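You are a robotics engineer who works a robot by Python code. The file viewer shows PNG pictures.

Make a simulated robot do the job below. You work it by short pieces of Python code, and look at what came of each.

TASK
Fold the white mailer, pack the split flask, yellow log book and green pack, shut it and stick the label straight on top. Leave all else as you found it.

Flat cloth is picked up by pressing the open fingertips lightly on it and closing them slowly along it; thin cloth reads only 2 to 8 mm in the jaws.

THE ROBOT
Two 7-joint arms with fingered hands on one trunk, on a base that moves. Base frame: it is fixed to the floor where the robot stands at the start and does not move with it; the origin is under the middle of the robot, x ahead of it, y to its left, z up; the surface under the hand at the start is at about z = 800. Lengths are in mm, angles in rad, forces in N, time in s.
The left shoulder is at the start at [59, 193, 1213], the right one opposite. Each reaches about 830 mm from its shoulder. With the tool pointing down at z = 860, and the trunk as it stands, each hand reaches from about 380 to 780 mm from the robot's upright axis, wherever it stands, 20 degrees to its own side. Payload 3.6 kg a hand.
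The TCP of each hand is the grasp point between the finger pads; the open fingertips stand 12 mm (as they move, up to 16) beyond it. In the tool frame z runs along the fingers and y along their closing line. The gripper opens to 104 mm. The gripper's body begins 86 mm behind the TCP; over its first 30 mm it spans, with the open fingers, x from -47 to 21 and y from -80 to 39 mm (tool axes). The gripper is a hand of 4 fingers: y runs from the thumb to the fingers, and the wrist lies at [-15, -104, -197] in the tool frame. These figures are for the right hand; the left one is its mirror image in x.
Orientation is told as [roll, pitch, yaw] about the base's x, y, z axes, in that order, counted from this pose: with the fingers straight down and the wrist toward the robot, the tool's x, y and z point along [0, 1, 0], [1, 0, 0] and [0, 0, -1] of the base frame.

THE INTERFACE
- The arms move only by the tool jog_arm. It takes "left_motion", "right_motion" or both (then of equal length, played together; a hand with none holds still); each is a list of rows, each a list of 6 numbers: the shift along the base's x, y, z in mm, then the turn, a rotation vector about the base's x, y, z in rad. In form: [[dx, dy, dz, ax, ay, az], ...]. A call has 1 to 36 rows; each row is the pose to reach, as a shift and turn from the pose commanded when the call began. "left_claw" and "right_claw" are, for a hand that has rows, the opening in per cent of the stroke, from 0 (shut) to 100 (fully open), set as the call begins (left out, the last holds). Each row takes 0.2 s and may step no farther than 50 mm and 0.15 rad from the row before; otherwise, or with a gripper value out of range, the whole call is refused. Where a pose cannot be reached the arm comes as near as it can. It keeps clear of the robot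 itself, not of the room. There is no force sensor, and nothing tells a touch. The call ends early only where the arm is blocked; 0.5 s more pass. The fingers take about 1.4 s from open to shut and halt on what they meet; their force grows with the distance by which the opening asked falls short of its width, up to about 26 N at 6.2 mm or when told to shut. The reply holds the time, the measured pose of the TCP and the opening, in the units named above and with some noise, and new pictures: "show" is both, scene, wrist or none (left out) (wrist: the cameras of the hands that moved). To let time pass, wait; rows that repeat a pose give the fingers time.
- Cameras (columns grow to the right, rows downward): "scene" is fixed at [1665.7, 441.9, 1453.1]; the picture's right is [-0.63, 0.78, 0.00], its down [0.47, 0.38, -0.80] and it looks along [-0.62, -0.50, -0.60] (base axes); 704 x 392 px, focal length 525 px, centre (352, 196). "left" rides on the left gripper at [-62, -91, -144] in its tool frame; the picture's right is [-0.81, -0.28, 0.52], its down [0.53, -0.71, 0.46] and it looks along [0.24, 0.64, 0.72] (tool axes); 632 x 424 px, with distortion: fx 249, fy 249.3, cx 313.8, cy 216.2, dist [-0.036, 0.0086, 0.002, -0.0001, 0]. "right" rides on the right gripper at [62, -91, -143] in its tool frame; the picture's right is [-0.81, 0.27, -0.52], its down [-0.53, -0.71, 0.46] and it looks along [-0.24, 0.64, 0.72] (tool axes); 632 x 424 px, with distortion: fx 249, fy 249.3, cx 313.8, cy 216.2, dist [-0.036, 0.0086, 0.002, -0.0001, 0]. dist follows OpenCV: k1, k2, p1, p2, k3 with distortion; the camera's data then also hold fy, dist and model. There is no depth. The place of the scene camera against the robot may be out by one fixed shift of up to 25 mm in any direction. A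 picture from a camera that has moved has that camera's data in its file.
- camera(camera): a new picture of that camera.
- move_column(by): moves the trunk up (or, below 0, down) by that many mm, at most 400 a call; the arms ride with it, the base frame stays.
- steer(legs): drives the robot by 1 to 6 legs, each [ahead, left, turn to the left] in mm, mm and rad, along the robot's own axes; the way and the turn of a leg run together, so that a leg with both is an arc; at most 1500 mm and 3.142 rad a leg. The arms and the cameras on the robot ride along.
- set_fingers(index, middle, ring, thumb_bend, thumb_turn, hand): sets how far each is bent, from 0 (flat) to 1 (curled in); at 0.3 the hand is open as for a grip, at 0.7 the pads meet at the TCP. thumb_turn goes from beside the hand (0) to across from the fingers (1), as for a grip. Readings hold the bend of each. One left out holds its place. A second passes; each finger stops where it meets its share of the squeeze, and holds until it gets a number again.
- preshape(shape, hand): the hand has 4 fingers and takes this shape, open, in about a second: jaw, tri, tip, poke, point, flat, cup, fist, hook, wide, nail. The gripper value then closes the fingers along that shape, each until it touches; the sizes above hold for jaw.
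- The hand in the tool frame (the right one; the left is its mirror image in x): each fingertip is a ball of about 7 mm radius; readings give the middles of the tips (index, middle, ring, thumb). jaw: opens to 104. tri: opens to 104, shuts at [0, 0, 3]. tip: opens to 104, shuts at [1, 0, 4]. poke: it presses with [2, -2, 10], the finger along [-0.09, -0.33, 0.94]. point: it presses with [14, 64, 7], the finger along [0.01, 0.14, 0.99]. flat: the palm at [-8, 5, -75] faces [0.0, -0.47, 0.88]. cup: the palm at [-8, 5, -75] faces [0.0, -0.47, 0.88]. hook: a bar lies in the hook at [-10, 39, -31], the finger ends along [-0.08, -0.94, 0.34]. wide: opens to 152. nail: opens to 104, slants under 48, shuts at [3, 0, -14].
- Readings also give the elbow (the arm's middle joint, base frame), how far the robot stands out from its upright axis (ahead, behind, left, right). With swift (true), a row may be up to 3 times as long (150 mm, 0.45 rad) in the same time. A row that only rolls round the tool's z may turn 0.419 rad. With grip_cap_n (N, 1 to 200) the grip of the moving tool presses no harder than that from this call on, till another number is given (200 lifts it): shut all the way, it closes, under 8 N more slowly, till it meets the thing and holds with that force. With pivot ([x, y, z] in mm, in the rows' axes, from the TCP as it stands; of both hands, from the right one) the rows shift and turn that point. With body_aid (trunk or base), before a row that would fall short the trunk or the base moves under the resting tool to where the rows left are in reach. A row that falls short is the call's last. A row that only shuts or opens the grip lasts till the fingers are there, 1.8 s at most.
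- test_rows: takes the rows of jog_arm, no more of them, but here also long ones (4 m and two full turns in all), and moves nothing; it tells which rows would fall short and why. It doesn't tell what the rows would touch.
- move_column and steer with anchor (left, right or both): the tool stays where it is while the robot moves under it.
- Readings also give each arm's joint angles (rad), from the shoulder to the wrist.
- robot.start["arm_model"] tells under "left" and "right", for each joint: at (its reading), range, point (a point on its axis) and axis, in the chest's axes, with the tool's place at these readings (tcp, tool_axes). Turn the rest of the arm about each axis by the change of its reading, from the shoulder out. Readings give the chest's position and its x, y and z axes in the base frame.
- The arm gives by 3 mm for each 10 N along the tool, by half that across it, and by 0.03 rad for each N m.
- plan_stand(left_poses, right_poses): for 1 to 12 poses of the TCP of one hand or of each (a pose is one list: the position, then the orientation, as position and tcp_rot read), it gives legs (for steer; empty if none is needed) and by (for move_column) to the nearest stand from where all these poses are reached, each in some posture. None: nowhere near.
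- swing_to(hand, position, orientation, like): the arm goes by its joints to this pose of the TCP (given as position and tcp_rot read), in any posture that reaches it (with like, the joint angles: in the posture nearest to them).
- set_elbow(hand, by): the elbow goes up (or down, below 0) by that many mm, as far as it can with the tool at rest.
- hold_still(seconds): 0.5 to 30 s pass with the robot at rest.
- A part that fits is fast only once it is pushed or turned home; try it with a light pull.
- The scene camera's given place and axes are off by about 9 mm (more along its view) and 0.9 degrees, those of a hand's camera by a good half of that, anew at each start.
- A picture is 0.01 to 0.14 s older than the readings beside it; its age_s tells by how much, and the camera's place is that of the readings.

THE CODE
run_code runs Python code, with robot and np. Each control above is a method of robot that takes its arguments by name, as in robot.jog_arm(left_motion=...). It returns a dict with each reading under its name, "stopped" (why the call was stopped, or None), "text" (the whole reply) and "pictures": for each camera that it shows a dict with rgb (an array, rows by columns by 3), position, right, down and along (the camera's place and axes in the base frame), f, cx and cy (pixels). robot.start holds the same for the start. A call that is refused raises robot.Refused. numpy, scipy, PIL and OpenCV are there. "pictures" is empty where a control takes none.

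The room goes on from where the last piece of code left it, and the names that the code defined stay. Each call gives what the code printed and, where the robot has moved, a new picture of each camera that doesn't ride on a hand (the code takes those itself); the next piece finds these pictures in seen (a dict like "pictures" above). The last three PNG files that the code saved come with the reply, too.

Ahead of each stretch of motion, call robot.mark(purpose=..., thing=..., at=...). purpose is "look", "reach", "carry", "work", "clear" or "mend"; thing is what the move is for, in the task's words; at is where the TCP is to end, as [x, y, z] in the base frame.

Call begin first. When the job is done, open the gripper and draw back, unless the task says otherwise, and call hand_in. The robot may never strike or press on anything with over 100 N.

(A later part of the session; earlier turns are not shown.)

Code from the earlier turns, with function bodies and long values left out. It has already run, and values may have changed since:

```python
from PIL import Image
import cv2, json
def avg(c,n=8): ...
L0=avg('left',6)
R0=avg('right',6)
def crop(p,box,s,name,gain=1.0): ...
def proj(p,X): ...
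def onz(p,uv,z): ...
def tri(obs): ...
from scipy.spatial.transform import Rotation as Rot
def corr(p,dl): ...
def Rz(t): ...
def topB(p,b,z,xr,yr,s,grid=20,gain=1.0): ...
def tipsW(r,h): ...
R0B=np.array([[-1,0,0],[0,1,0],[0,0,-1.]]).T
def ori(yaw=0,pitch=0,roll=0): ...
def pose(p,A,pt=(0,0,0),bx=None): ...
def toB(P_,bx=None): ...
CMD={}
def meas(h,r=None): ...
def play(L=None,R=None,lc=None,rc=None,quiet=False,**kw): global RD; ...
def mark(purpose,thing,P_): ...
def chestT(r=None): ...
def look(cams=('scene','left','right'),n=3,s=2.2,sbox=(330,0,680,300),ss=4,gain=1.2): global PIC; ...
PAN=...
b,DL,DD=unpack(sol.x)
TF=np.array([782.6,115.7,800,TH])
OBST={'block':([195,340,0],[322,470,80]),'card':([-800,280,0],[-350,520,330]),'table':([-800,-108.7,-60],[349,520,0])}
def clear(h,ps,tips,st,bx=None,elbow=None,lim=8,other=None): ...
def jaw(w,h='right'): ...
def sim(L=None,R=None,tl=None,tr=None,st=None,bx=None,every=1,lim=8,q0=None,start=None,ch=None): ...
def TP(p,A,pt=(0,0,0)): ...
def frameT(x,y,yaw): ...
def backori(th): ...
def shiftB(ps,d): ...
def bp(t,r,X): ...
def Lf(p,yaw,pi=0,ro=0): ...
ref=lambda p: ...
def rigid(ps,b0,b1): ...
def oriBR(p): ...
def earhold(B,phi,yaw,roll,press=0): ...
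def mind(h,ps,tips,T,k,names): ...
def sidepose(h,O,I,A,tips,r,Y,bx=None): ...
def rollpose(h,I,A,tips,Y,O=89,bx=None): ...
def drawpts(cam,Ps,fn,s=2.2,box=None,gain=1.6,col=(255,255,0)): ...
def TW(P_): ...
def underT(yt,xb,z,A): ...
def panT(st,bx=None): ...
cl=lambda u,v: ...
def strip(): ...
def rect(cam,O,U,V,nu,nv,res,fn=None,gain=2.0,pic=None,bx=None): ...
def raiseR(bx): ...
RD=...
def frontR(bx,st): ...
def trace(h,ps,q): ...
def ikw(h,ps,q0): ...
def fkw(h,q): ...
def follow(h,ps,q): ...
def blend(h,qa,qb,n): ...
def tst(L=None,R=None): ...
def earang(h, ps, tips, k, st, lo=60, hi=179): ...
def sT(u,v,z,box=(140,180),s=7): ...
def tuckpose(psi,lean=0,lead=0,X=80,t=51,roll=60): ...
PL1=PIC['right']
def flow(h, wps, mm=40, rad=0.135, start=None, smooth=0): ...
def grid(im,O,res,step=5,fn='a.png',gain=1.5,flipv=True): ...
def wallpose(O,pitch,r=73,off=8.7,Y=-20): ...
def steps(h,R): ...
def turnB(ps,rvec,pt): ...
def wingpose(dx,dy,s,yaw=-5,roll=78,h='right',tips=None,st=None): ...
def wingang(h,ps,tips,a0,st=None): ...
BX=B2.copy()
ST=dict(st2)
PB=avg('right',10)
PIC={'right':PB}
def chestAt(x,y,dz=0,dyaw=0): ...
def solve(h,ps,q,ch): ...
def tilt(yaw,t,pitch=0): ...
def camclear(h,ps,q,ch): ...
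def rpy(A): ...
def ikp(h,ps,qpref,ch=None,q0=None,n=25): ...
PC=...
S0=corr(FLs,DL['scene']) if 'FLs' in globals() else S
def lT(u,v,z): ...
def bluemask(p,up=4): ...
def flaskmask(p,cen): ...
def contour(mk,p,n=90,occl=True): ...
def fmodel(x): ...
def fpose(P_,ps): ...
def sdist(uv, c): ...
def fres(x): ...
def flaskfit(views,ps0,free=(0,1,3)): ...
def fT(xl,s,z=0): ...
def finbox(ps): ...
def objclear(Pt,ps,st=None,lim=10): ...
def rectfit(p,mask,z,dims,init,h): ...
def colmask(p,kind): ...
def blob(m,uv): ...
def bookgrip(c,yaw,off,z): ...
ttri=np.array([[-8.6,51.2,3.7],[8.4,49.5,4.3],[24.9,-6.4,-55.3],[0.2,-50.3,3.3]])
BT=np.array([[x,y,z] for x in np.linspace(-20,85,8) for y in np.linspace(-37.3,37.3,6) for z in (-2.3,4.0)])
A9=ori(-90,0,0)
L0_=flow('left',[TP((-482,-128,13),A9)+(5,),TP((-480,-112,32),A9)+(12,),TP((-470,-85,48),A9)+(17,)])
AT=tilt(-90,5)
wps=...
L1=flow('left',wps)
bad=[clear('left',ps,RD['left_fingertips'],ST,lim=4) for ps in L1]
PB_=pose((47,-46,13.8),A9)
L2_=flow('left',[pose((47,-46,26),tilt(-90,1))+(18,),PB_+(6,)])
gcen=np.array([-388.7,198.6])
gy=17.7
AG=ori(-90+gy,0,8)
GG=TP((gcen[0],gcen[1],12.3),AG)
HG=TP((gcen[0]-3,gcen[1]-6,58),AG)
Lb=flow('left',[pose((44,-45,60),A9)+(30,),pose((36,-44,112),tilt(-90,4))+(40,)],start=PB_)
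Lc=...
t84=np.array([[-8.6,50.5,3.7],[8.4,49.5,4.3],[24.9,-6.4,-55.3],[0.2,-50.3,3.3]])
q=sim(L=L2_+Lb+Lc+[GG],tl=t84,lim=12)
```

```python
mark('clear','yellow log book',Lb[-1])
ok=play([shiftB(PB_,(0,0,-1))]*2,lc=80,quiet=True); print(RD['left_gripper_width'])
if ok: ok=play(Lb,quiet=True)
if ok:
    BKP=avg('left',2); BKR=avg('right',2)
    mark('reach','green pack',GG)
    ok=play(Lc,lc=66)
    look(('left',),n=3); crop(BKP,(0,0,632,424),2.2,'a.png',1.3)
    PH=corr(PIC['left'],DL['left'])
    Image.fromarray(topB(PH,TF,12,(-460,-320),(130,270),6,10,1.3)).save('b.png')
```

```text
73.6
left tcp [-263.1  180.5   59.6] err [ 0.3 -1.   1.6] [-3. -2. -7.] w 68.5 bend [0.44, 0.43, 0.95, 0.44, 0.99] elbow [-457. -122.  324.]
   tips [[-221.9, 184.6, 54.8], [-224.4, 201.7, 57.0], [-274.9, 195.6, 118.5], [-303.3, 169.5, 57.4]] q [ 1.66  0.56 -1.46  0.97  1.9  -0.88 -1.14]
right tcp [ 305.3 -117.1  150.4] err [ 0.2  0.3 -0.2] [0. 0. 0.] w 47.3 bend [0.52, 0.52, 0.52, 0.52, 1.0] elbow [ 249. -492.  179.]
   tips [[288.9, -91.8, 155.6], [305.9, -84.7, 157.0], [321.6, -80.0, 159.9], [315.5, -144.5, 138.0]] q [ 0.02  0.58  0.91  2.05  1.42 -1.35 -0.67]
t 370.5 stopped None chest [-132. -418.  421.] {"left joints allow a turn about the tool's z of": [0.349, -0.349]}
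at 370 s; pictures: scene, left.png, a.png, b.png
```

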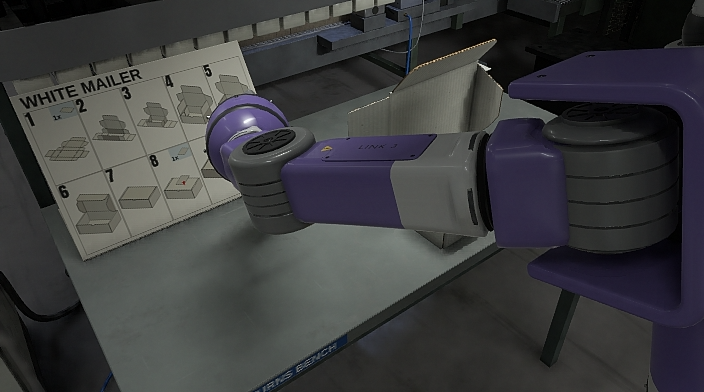

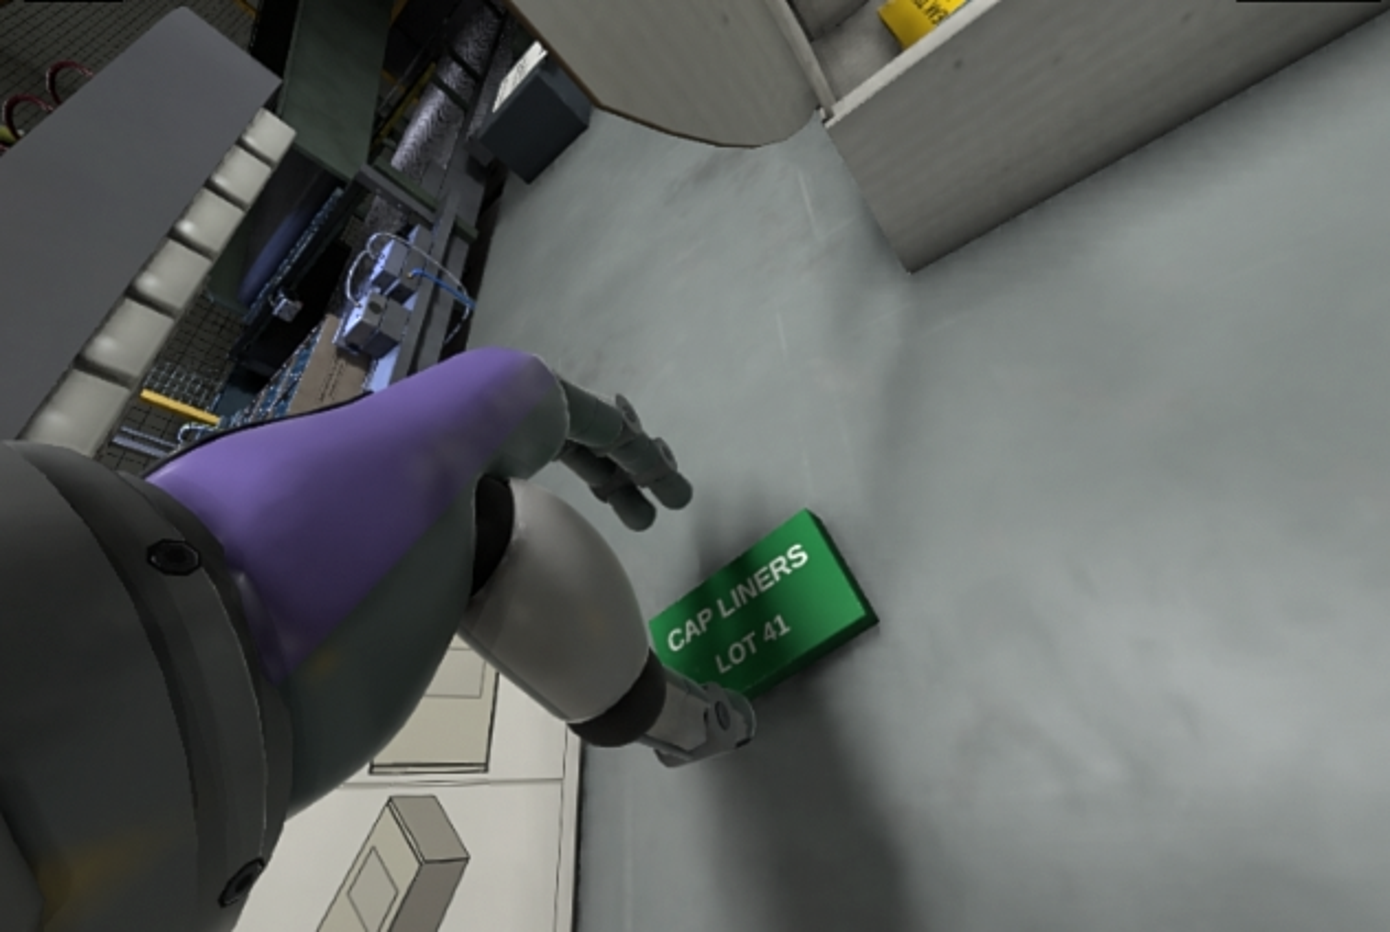

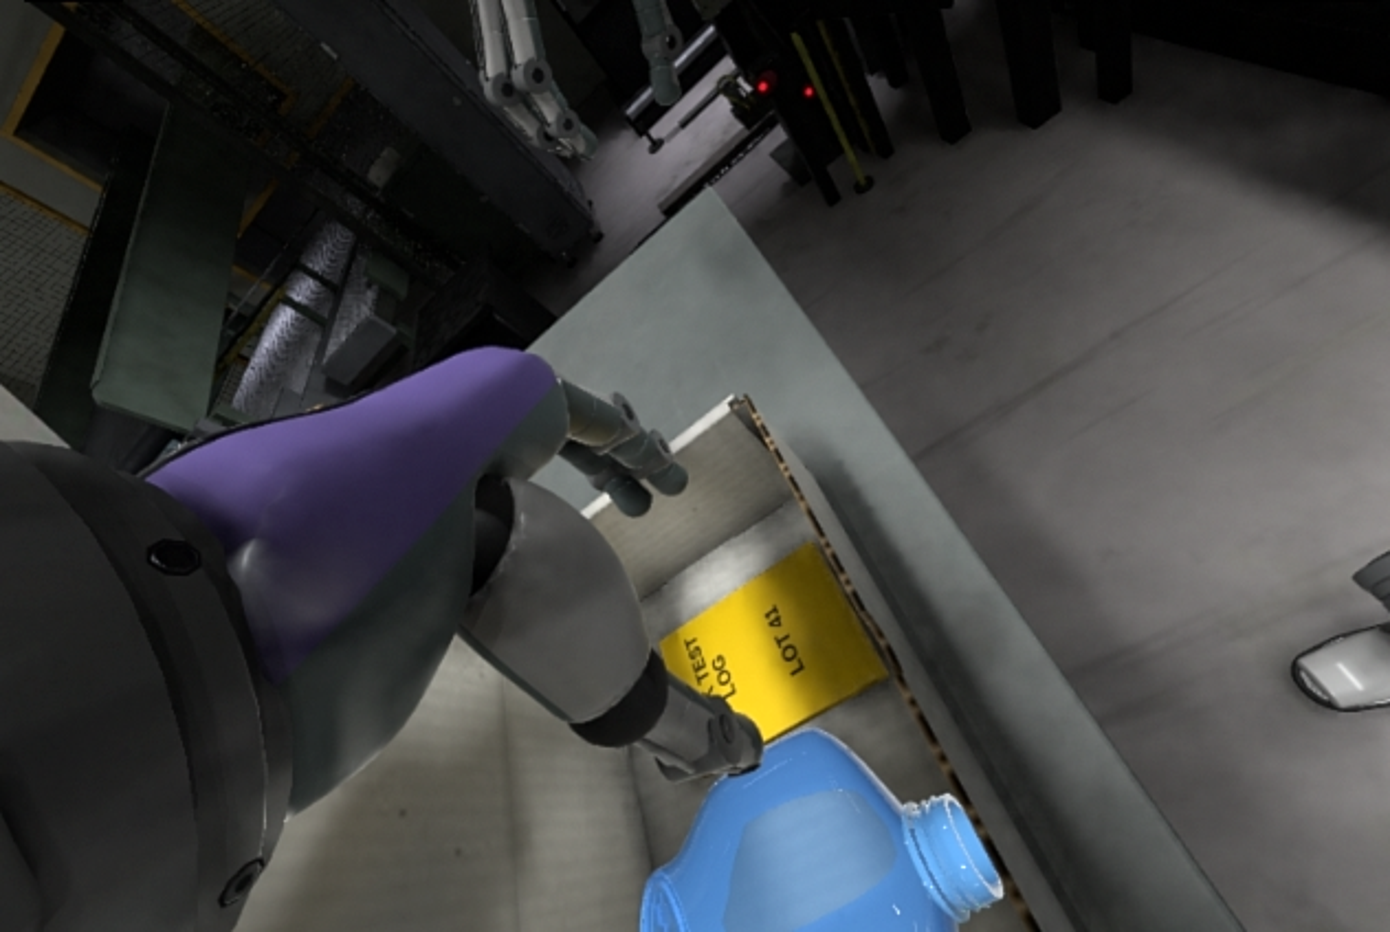

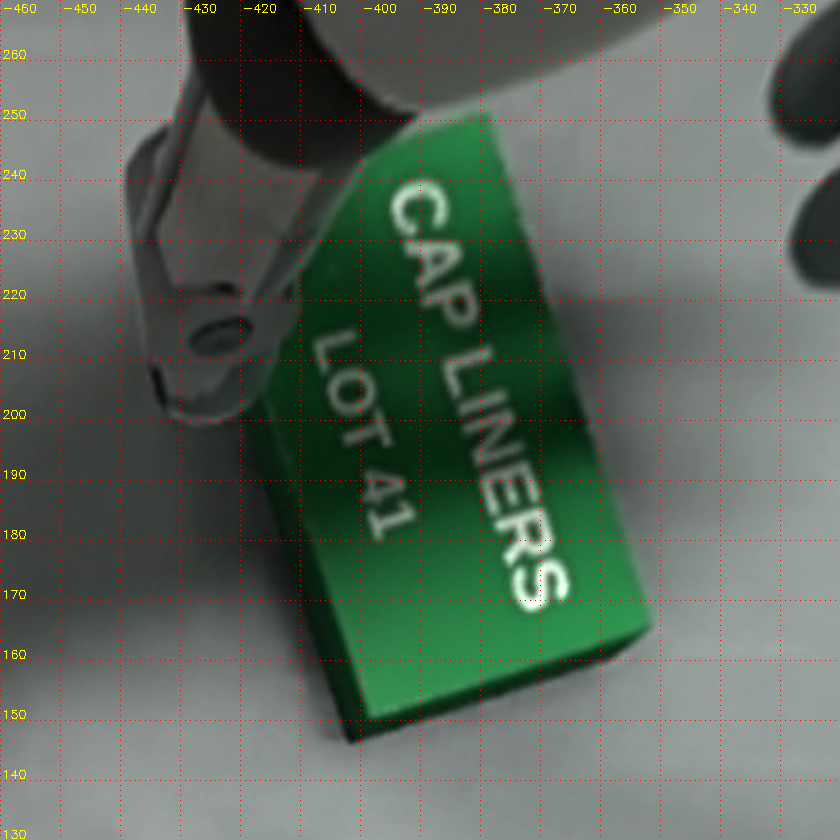

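```python
AG=ori(-72.5,1.2,6)
GG=TP((-388.5,200.3,10.3),AG)
L=flow('left',[shiftB(GG,(0,0,16))+(30,),GG+(9,)]); print(tst(L))
mark('reach','green pack',GG)
ok=play(L,lc=62,quiet=True); print(toB(tipsW(RD,'left'),TF).round(1).tolist())
if ok:
    ok=play([CMD['left']],lc=0,grip_cap_n=10); print(RD['left_fingertips'],toB(tipsW(RD,'left'),TF).round(1).tolist())
GP0=avg('left',2); m0=meas('left')
PG=pose((48,-10,20),ori(-90,1.2,6))
if ok and 40<RD['left_gripper_width']<53:
    mark('carry','green pack',PG)
    ok=play(flow('left',[shiftB(GG,(0,0,8))+(8,),shiftB(GG,(-2,-14,36))+(15,)])); print(RD['left_fingertips'])
look(('left',),n=3); crop(GP0,(0,0,632,424),2.2,'a.png',1.2)
PK=corr(BKP,DL['left']); print([toB(onz(PK,np.array(uv)/2.2,808.7)).round(1).tolist() for uv in ((812,543),(886,672),(660,640),(765,742))])
```

```text
every row is in reach
[[-349.5, 205.0, 8.7], [-354.5, 220.9, 10.9], [-402.8, 216.1, 71.4], [-427.2, 188.6, 9.6]]
left tcp [-260.1  188.2   13.1] err [-0.1 -0.8  2.8] [ 4. -1.  0.] w 46.0 bend [0.54, 0.55, 0.95, 0.51, 1.0] elbow [-412. -117.  299.]
   tips [[-231.8, 187.5, 9.3], [-236.4, 204.4, 10.8], [-273.7, 204.5, 71.3], [-293.8, 179.1, 9.2]] q [ 1.57  0.41 -1.38  0.67  1.96 -0.92 -1.35]
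right tcp [ 305.2 -117.6  150.5] err [ 0.1 -0.2 -0.1] [0. 0. 0.] w 47.3 bend [0.52, 0.52, 0.52, 0.52, 1.0] elbow [ 249. -492.  179.]
   tips [[288.8, -92.3, 155.7], [305.8, -85.1, 157.1], [321.5, -80.4, 160.0], [315.4, -144.9, 138.1]] q [ 0.02  0.58  0.91  2.05  1.42 -1.35 -0.67]
t 372.7 stopped None chest [-132. -418.  421.] {"left joints allow a turn about the tool's z of": [0.0, -0.349]}
[[-8.8, 26.9, 3.5], [8.8, 27.1, 3.9], [25.5, -7.3, -56.0], [0.0, -35.0, 3.1]] [[-360.3, 199.6, 9.3], [-365.5, 216.4, 10.8], [-402.7, 215.3, 71.3], [-422.0, 189.3, 9.2]]
left tcp [-261.6  174.1   46.8] err [ 0.4 -1.   0.5] [ 7. -0.  0.] w 43.8 bend [0.54, 0.55, 1.0, 0.53, 1.0] elbow [-454. -129.  318.]
   tips [[-233.1, 174.3, 42.7], [-237.8, 190.7, 45.7], [-272.5, 188.8, 113.9], [-293.0, 165.5, 43.0]] q [ 1.63  0.55 -1.46  0.94  1.94 -0.88 -1.18]
right tcp [ 305.1 -117.4  150.5] err [ 0.   0.  -0.1] [0. 0. 0.] w 47.3 bend [0.52, 0.52, 0.52, 0.52, 1.0] elbow [ 249. -492.  179.]
   tips [[288.6, -92.1, 155.7], [305.6, -85.0, 157.1], [321.4, -80.2, 160.0], [315.3, -144.8, 138.1]] q [ 0.02  0.58  0.91  2.05  1.42 -1.35 -0.67]
t 374.0 stopped None chest [-132. -418.  421.] {"left joints allow a turn about the tool's z of": [0.349, -0.349]}
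[[-8.0, 27.4, 3.9], [9.3, 27.4, 2.8], [24.5, -5.0, -64.9], [-0.1, -32.7, 3.1]]
[[85.5, -64.4, 8.7], [13.6, -66.2, 8.7], [86.1, 39.6, 8.7], [11.8, -0.7, 8.7]]
at 374 s; pictures: scene, left.png, a.png
```

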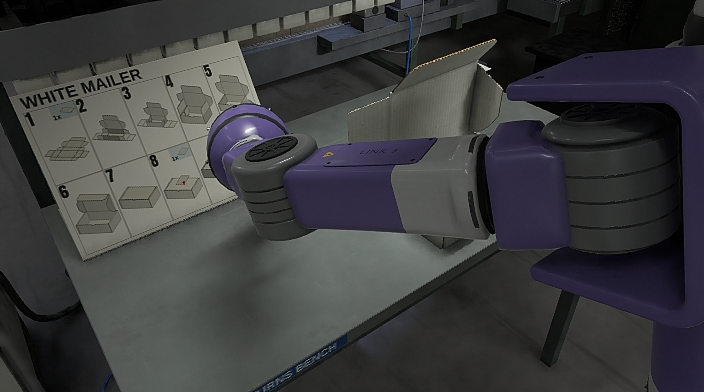

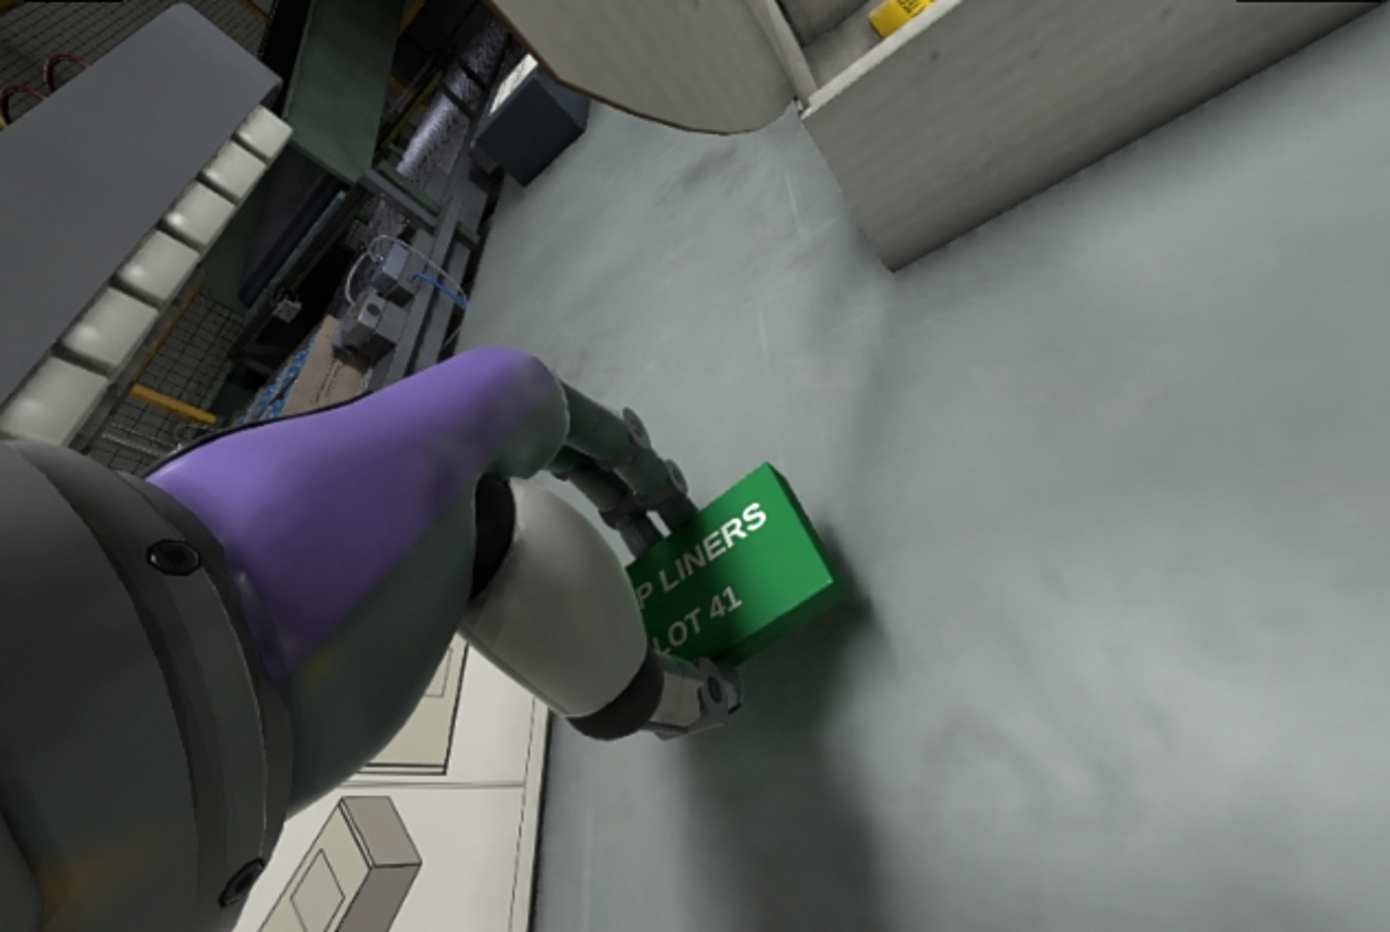

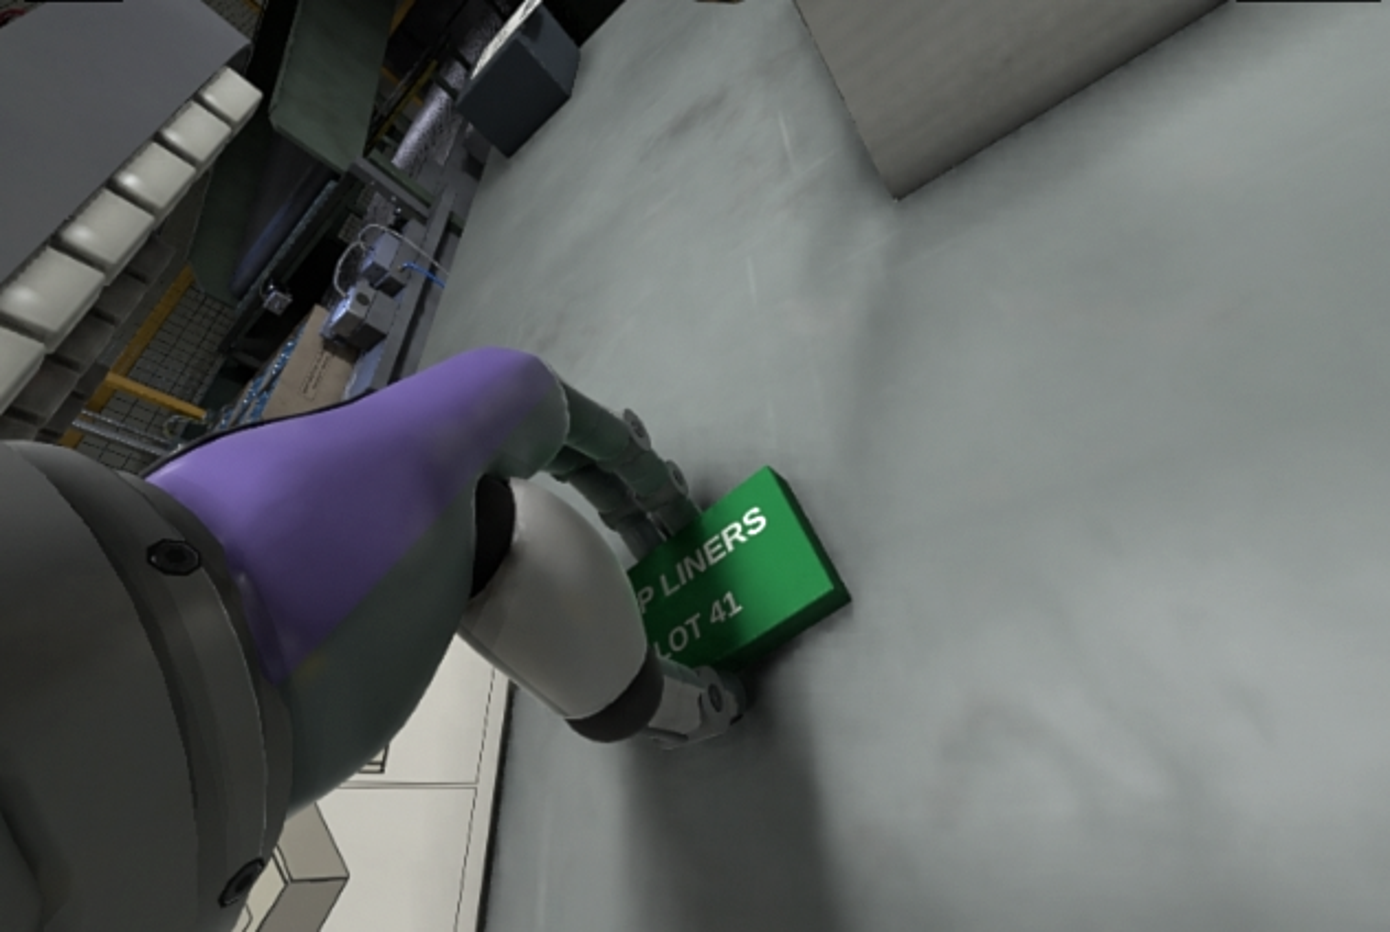

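```python
AP=ori(-90,1.2,6)
PG=pose((51,-14,20.3),AP)
PT=np.array([[x,y-2.7,z+x*0.1] for x in np.linspace(-45,45,6) for y in (-24.5,0,24.5) for z in (0.5,12.5)])
wps=[pose((-265,70,100),ori(-78,1,8))+(32,),pose((-195,-10,122),ori(-86,1,10))+(40,),pose((-60,-26,122),ori(-90,1,10))+(42,),pose((30,-22,112),ori(-90,1,10))+(36,),pose((50,-15,70),ori(-90,1.2,7))+(26,),pose((51,-14,34),AP)+(20,),PG+(7,)]
L1=flow('left',wps); print(len(L1),tst(L1))
q=sim(L=L1,lim=14)
for i,ps in enumerate(L1): print(i,objclear(PT,ps,lim=16),end='; ')
bad=[clear('left',ps,RD['left_fingertips'],ST,lim=4) for ps in L1[:-2]]
if not any(bad):
    mark('carry','green pack',PG)
    ok=play(L1); print(RD['left_fingertips'])
    look(('left','right'),n=3)
```

```text
18 every row is in reach
0  L q4=1.2 q6=-0.8 {}
1  L q4=1.4 q6=-0.8 {}
2  L q4=1.5 q6=-0.8 {}
3  L q4=1.7 q6=-0.8 {}
4  L q4=1.8 q6=-0.7 {}
5  L q4=2.0 q6=-0.7 {}
6  L q4=2.0 q6=-0.7 {}
7  L q4=2.0 q6=-0.8 {}
8  L q4=2.0 q6=-0.8 {}
9  L q4=1.9 q6=-0.8 {}
10  L q4=1.8 q6=-0.8 {}
11  L q4=1.7 q6=-0.8 {}
12  L q4=1.6 q6=-0.8 {}
13  L q4=1.5 q6=-0.7 {}
14  L q4=1.5 q6=-0.7 {Ir: mid2:10o}
15  L q4=1.4 q6=-0.7 {EFr: mid2:11i, Ir: mid2:9o}
16  L q4=1.4 q6=-0.7 {base: th6:10i, EFr: mid2:11i, Ir: mid2:9o, table: th6:13}
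17  L q4=1.4 q6=-0.7 {base: th6:3i, EFr: mid2:11i, Ir: mid2:9o, table: th6:6}
0 {}; 1 {}; 2 {}; 3 {}; 4 {}; 5 {}; 6 {}; 7 {}; 8 {}; 9 {}; 10 {}; 11 {}; 12 {}; 13 {}; 14 {}; 15 {}; 16 {'base': 11}; 17 {'base': 5}; left tcp [ 50.8 -14.8  24. ] err [-0.2 -0.8  3.7] [ 0. -6. -2.] w 43.0 bend [0.54, 0.55, 1.0, 0.54, 1.0] elbow [-327. -106.  290.]
   tips [[78.3, -22.4, 20.0], [77.9, -5.9, 22.2], [44.2, 4.6, 90.8], [18.2, -14.5, 20.0]] q [ 1.6   0.12 -1.68  1.39  1.29 -0.68 -0.3 ]
right tcp [ 305.  -117.5  150.8] err [-0.1 -0.1  0.2] [0. 0. 0.] w 47.3 bend [0.52, 0.52, 0.52, 0.52, 1.0] elbow [ 250. -491.  178.]
   tips [[288.6, -92.2, 156.0], [305.5, -85.1, 157.4], [321.3, -80.3, 160.3], [315.2, -144.9, 138.4]] q [ 0.02  0.58  0.91  2.05  1.42 -1.35 -0.67]
t 378.0 stopped None chest [-132. -418.  421.] {"left joints allow a turn about the tool's z of": [1.047, -2.269]}
[[-8.0, 27.4, 3.9], [8.6, 27.0, 3.4], [26.3, -4.9, -64.6], [-0.1, -32.7, 3.1]]
at 378 s; pictures: scene, left.png, right.png
```

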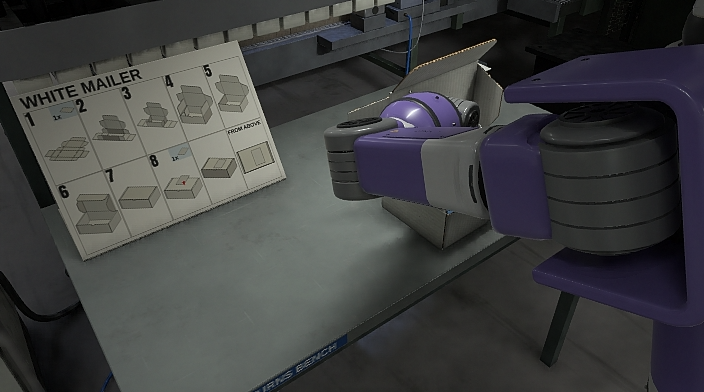

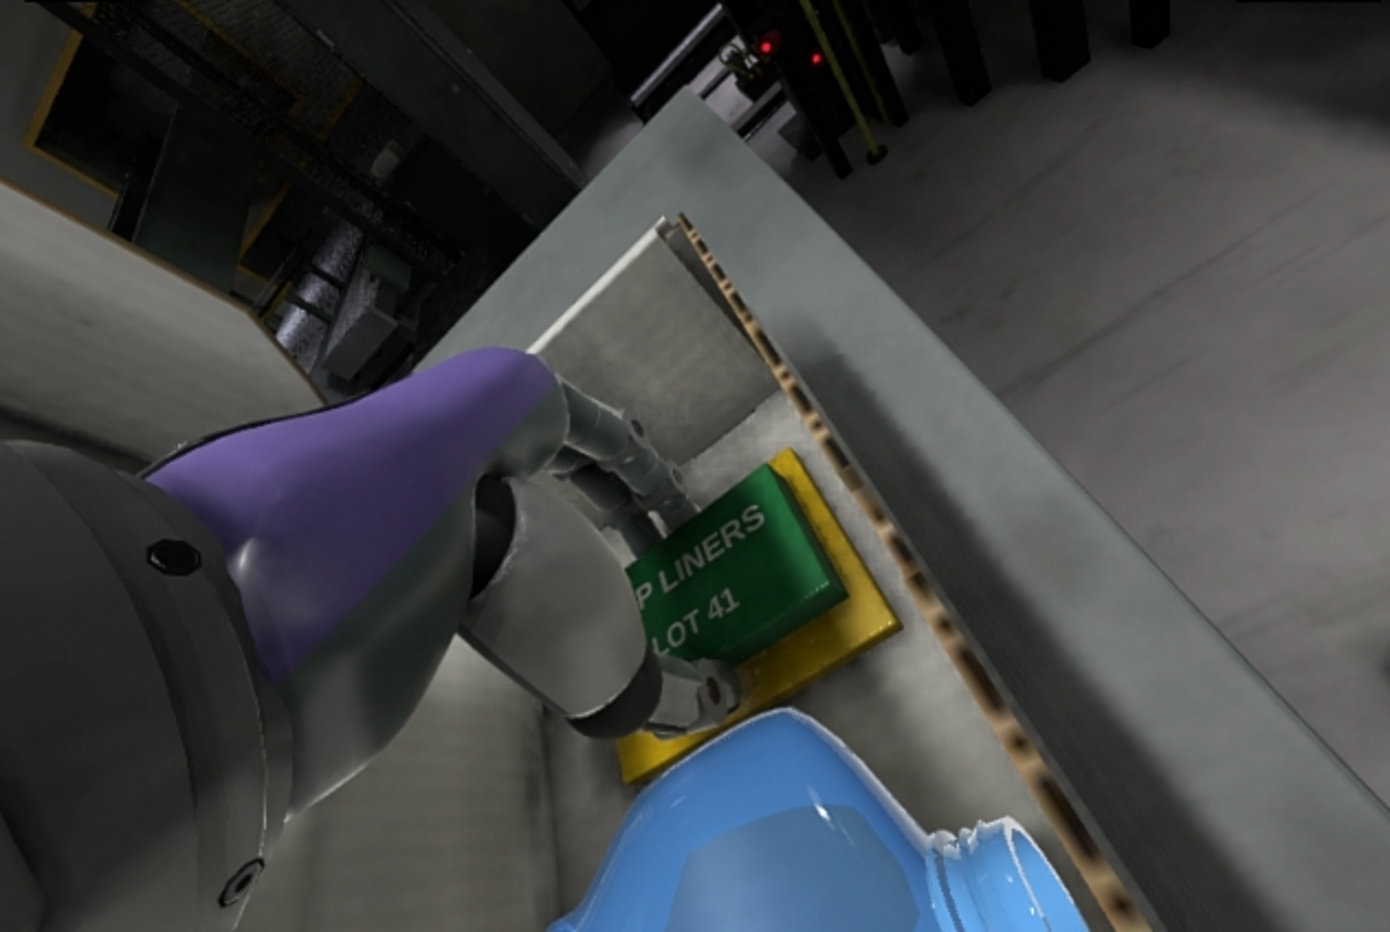

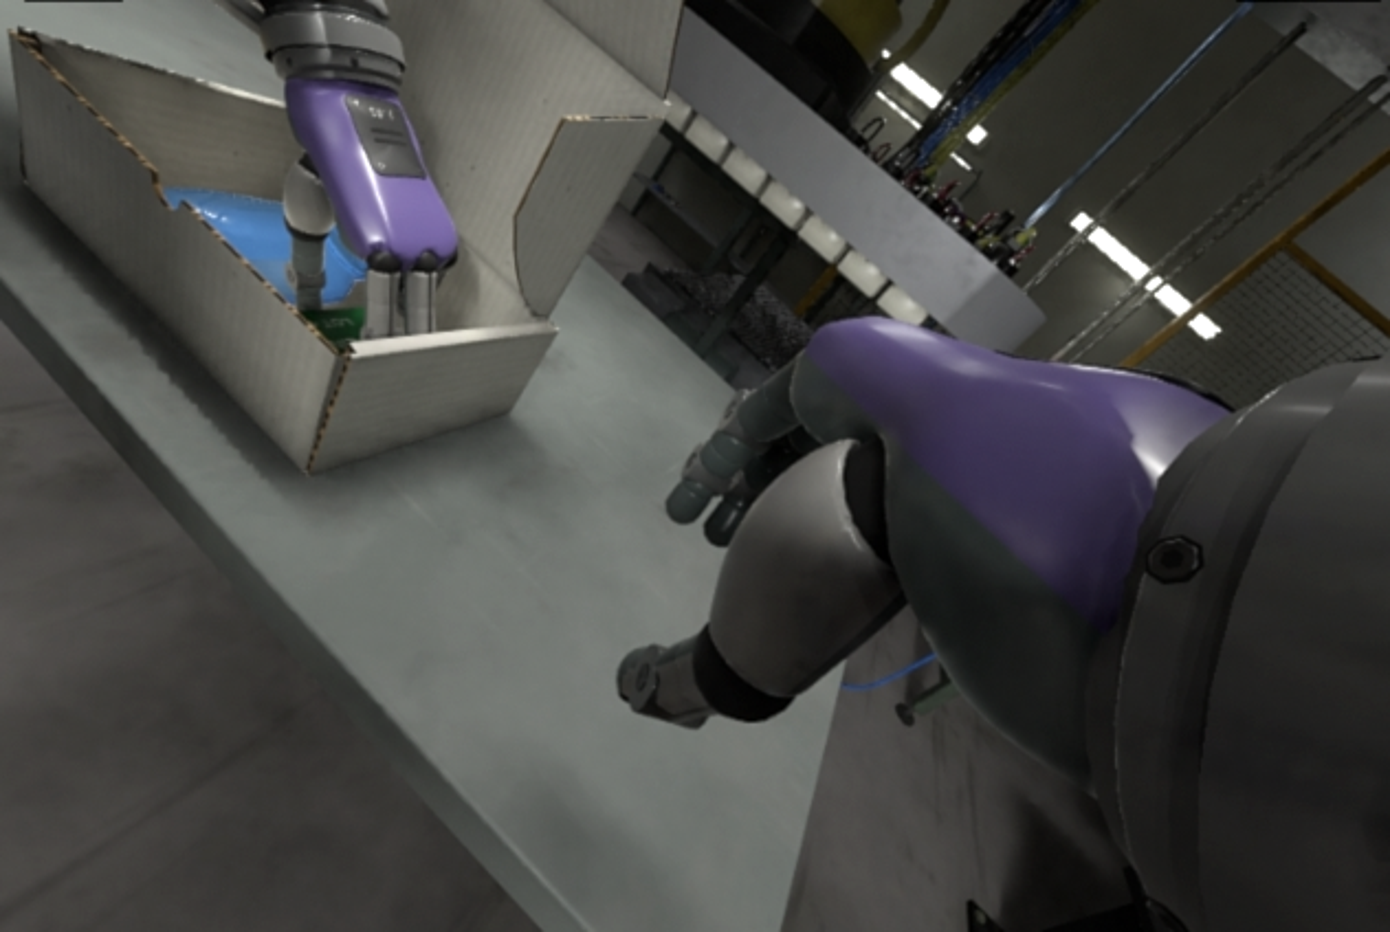

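```python
for k,v in list(globals().items()):
    if isinstance(v,tuple) and len(v)>=2 and isinstance(v[0],np.ndarray) and v[0].shape==(3,) and isinstance(v[1],np.ndarray) and v[1].shape==(3,3) and 'H' in k:
        A=Rz(BX[3]).T@v[1]@R0B.T; print(k,toB(v[0]).round(0),Rot.from_matrix(A).as_euler('ZXY',degrees=True).round(0),end=' | ')
print()
print({k:v for k,v in PAN.items() if k in('F','B','L','T','Wl')})
print([ (j['range']) for j in robot.start['arm_model']['right']['joints']] if 'joints' in robot.start['arm_model']['right'] else robot.start['arm_model']['right'])
qR=np.array(RD['right_joint angles'])
for yaw,pi,ro in ((0,10,0),(0,20,0),(0,30,0),(0,20,15),(0,30,15),(0,20,30),(0,30,30),(10,30,20),(0,40,20)):
    ps=pose((-65,-84,68),ori(yaw,pi,ro)); Lr=flow('right',[shiftB(ps,(0,-10,60)),ps]); q,e=follow('right',Lr,qR); cc,el=camclear('right',ps,q,chestT())
    out=[clear('right',ps,jaw(2),{**ST,'L':ph,'Wl':90},None,el,40).get('T') for ph in (40,45,50,55)]
    print((yaw,pi,ro),round(e),q.round(2),cc,out,tst(R=[shiftB(ps,(0,-10,60)),ps])[:90])
```

```text
HB [-345.  -49.   55.] [-66.   1.   0.] | H [  -8. -102.   44.] [-23.   4. -14.] | Hup [ -24. -100.  108.] [-23.   4. -14.] | Hp [  -8. -102.   36.] [-23.   4. -14.] | Hp2 [  -8. -102.   32.] [-23.   4. -14.] | HF [-495.   41.   95.] [-78.   0.   0.] | HG [-263.  181.   58.] [-74.   0.   8.] | 
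{'F': ('base', (0, -82.0), (-1, 0), [(-123.2, -82.0), (123.2, -82.0), (123.2, -164.8), (-123.2, -164.8)]), 'B': ('base', (0, 82.0), (1, 0), [(-123.2, 82.0), (123.2, 82.0), (123.2, 165), (-123.2, 165)]), 'L': ('B', (0, 165), (1, 0), [(-116.5, 165), (116.5, 165), (116.5, 325), (-116.5, 325)]), 'T': ('L', (0, 325), (1, 0), [(-111, 325), (111, 325), (111, 386), (107, 397), (96, 401.5), (-96, 401.5), (-107, 397), (-111, 386)]), 'Wl': ('L', (-116.5, 0), (0, 1), [(-116.5, 167), (-132, 170), (-148, 180), (-163, 196), (-177, 215), (-189.1, 235.4), (-189.1, 291.9), (-116.5, 318)])}
{'at': [1.32348, 0.75136, -0.87528, 2.09405, -2.47296, 1.62682, -2.16543], 'range': [[-1.15192, 2.96706], [-0.40143, 2.56563], [-2.56563, 2.56563], [0.03491, 2.51327], [-2.86234, 2.86234], [-2.00713, 2.00713], [-3.00197, 3.00197]], 'point': [[20.0, -124.6, 0.0], [20.0, -192.6, 0.0], [86.3, -256.5, -16.7], [260.5, -389.2, -41.4], [308.5, -322.1, 8.8], [352.0, -160.1, 109.9], [400.1, -160.1, 83.3]], 'axis': [[0.0, -1.0, 0.0], [-0.2448, 0.0, -0.9696], [0.7085, -0.6826, -0.1789], [-0.2361, -0.4682, 0.8515], [0.222, 0.8271, 0.5164], [-0.4012, 0.5602, -0.7248], [0.8749, 0.0, -0.4843]], 'slides': [False, False, False, False, False, False, False], 'tcp': [527.7, -145.1, -27.7], 'tool_axes': [[0.0, 1.0, -0.0001], [0.9133, 0.0, 0.4072], [0.4072, -0.0001, -0.9133]]}
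(0, 10, 0) 0 [ 0.46  0.38 -0.78  2.4  -0.3  -1.58  0.78] 65 ['flange:37i', 'flange:21i', 'palm:5i', 'palm:-12i'] right hand would fall short: row 1, 2 (row 1: joint 4 at its end (1 is at the shoulder); s
(0, 20, 0) 0 [ 0.13  0.18 -0.6   2.4  -0.54 -1.2   0.55] 70 [None, 'palm:35i', 'palm:18i', 'palm:-1i'] right hand would fall short: row 1, 2 (row 1: joint 4 at its end (1 is at the shoulder); s
(0, 30, 0) 0 [-0.24 -0.31 -0.32  2.36 -0.38 -0.57 -0.07] 60 [None, None, 'palm:26i', 'palm:7i'] right hand would fall short: row 1, 2 (row 1: joint 4 at its end (1 is at the shoulder); s
(0, 20, 15) 0 [-0.05 -0.04 -0.26  2.42 -0.03 -0.95  0.15] 57 [None, 'palm:36i', 'palm:19i', 'palm:-1i'] right hand would fall short: row 1, 2 (row 1: joint 4 at its end (1 is at the shoulder); s
(0, 30, 15) 0 [-0.2  -0.24 -0.15  2.37  0.23 -0.65 -0.3 ] 50 [None, None, 'palm:26i', 'palm:8i'] right hand would fall short: row 1, 2 (row 1: joint 4 at its end (1 is at the shoulder); s
(0, 20, 30) 0 [-0.05 -0.12 -0.02  2.36  0.51 -0.95 -0.12] 44 [None, None, 'palm:24i', 'palm:5i'] right hand would fall short: row 1, 2 (row 1: joint 4 at its end (1 is at the shoulder); s
(0, 30, 30) 0 [-0.14 -0.19  0.03  2.31  0.76 -0.77 -0.49] 38 [None, None, 'palm:32i', 'palm:14i'] right hand would fall short: row 1 (row 1: joint 4 at its end (1 is at the shoulder); shor
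(10, 30, 20) 0 [-0.1  -0.12 -0.01  2.34  0.65 -0.83 -0.48] 36 [None, None, 'palm:27i', 'palm:9i'] right hand would fall short: row 1 (row 1: joint 4 at its end (1 is at the shoulder); shor
(0, 40, 20) 0 [-0.24 -0.26 -0.04  2.28  0.87 -0.5  -0.87] 45 [None, None, 'palm:33i', 'palm:16i'] right hand would fall short: row 1, 2 (row 1: joint 4 at its end (1 is at the shoulder); s
at 378 s; pictures: scene
```

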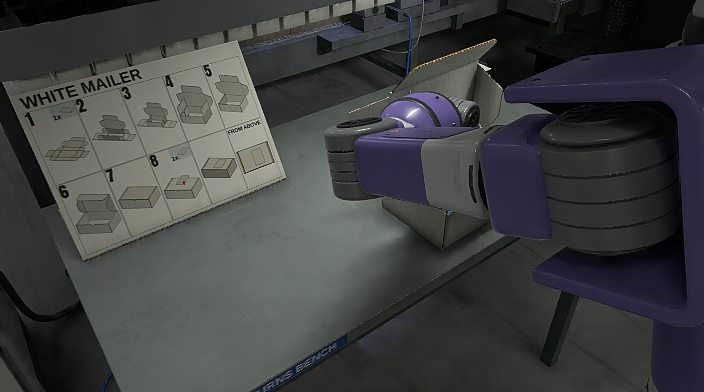

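```python
ims=[]
for k,p in (('PC',PC),('PB',PB),('PL1',PL1),('L0',L0),('R0',R0),('GP0',GP0)):
    c=TW((258,390,60)); uv=proj(p,c); d=np.linalg.norm(np.array(p['position'])-c); r=p['f']*130/d*1.3
    print(k,uv.round(0),round(d),toB(p['position'],TF).round(0))
    if uv[0]<-1000: continue
    box=tuple(int(v) for v in (uv[0]-r,uv[1]-r,uv[0]+r,uv[1]+r))
    a=(np.array(Image.fromarray(p['rgb']).crop(box).resize((520,520),Image.BICUBIC))*1.4).clip(0,255).astype(np.uint8); cv2.putText(a,k,(5,20),0,0.7,(255,255,0),2); ims.append(a)
while len(ims)<6: ims.append(ims[0]*0)
Image.fromarray(np.vstack([np.hstack(ims[:3]),np.hstack(ims[3:6])])).save('a.png')
crop(S0,(20,30,300,270),5,'b.png',1.2)
print(OBST)
```

```text
PC [478.  67.] 488 [258. -51. 269.]
PB [477.  66.] 488 [258. -51. 268.]
PL1 [643. 128.] 527 [ 92.  19. 395.]
L0 [1697. -522.] 459 [475.  37. 258.]
R0 [273. 398.] 290 [302. 281. 326.]
GP0 [232.  23.] 776 [-455.   98.  148.]
{'block': ([195, 340, 0], [322, 470, 80]), 'card': ([-800, 305, 0], [-350, 520, 270]), 'table': ([-800, -108.7, -60], [349, 520, 0])}
at 378 s; pictures: a.png, b.png
```

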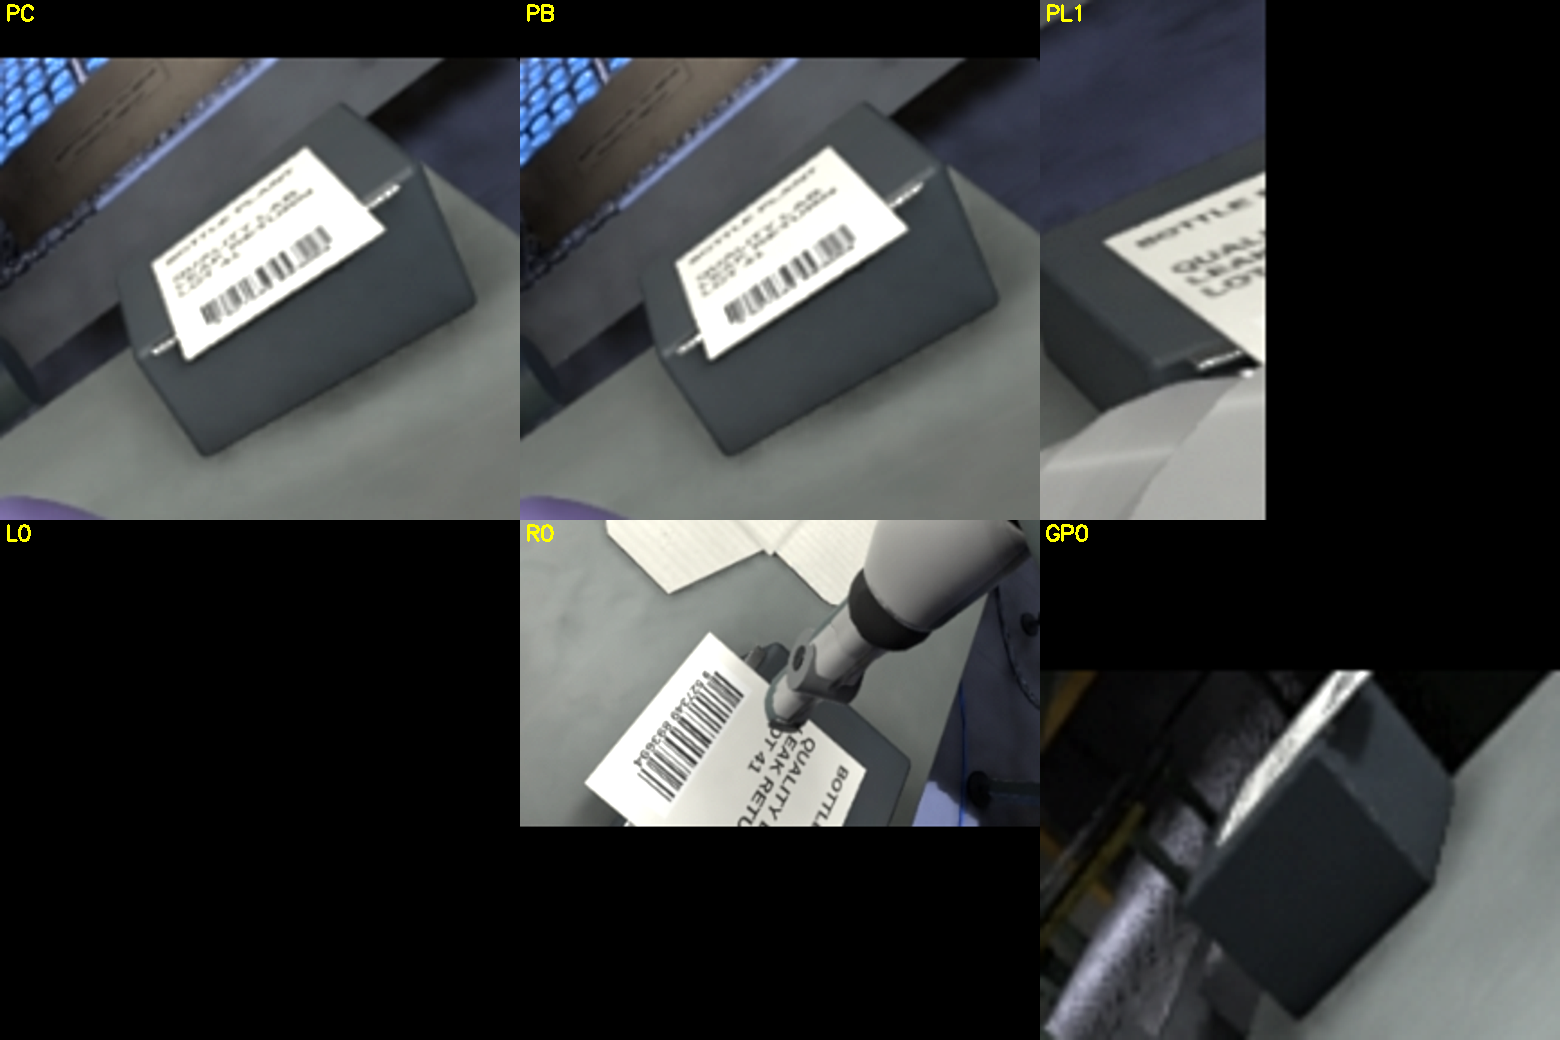

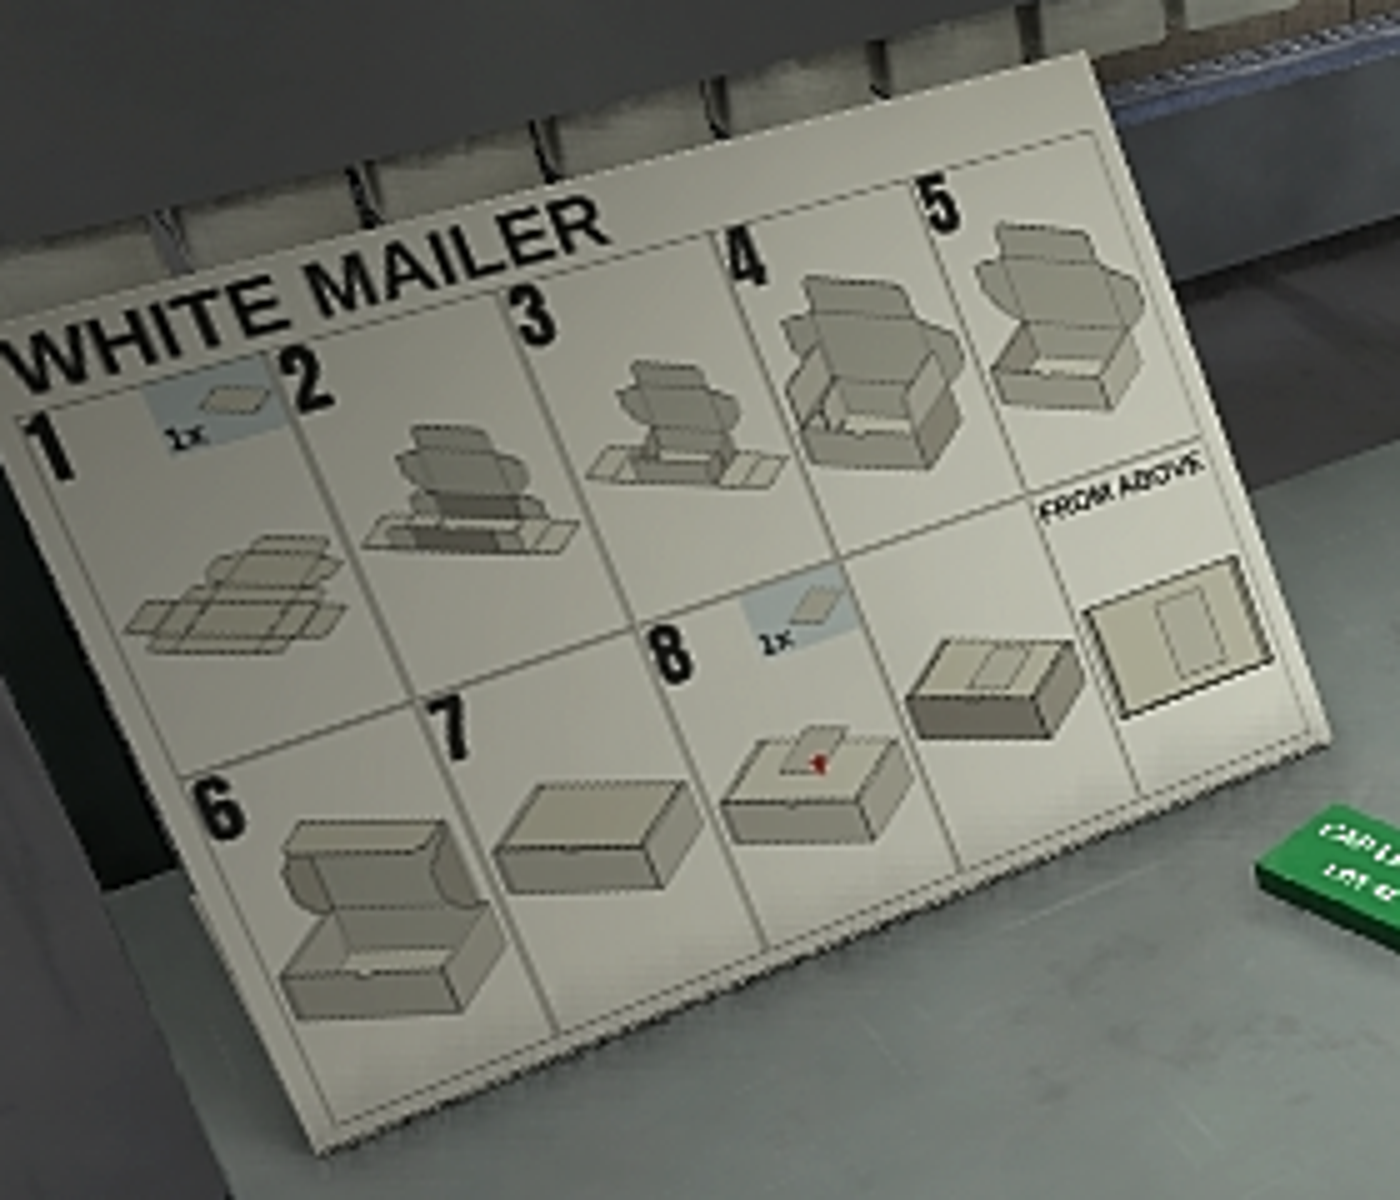

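```python
def mos(p,uv,off):
    c=TW((258,390,60)); u=proj(p,c); d=np.linalg.norm(np.array(p['position'])-c); r=p['f']*130/d*1.3
    box=tuple(int(v) for v in (u[0]-r,u[1]-r,u[0]+r,u[1]+r)); return np.array(box[:2])+(np.array(uv)-off)*[(box[2]-box[0])/520,(box[3]-box[1])/520]
cP=corr(PC,DL['right']); cR=corr(R0,DL['right']); cL=corr(PL1,DL['right']); cG=corr(GP0,DL['left'])
obs={'FL':[(cP,mos(PC,(187,361),(0,0))),(cR,mos(R0,(710,632),(520,520)))],
 'FR':[(cP,mos(PC,(385,230),(0,0))),(cR,mos(R0,(585,781),(520,520)))],
 'BL':[(cP,mos(PC,(152,264),(0,0))),(cR,mos(R0,(866,769),(520,520))),(cL,mos(PL1,(1103,241),(1040,0)))]}
LC={}
for k,o in obs.items():
    X,e=tri(o); LC[k]=toB(X,TF); print(k,LC[k].round(1),e)
LC['BR']=toB(onz(cP,mos(PC,(306,147),(0,0)),800+LC['BL'][2]),TF); print(LC['BR'].round(1))
print(np.linalg.norm(LC['FL']-LC['FR']),np.linalg.norm(LC['FL']-LC['BL']),np.degrees(np.arctan2(*(LC['FR']-LC['FL'])[1::-1])))
for nm,uv,z in (('foot L',(205,457),0),('foot R',(476,302),0),('top FL',(135,355),70),('top FR',(420,165),70),('top BR',(341,101),70),('top BL',(118,280),70),('bar L',(153,352),70),('bar R',(400,187),70)):
    print(nm,toB(onz(cP,mos(PC,uv,(0,0)),800+z),TF).round(1))
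crop(R0,(150,280,400,424),5.5,'a.png',1.1); crop(PC,(410,0,560,140),9,'b.png',1.4)
```

```text
FL [225.1 312.2  73.1] [1.2, 1.2]
FR [301.7 310.7  74.6] [1.2, 1.2]
BL [225.9 427.   73.7] [1.9, 1.5, 0.7]
[301.1 429.1  73.7]
76.60717298576279 114.84950874185313 -1.126127446592503
foot L [203.7 348.1   0. ]
foot R [321.8 348.3   0. ]
top FL [203.  354.9  70. ]
top FR [322.1 349.5  70. ]
top BR [322.5 458.6  70. ]
top BL [204.6 450.1  70. ]
bar L [211.1 346.2  70. ]
bar R [313.4 343.3  70. ]
at 378 s; pictures: a.png, b.png
```

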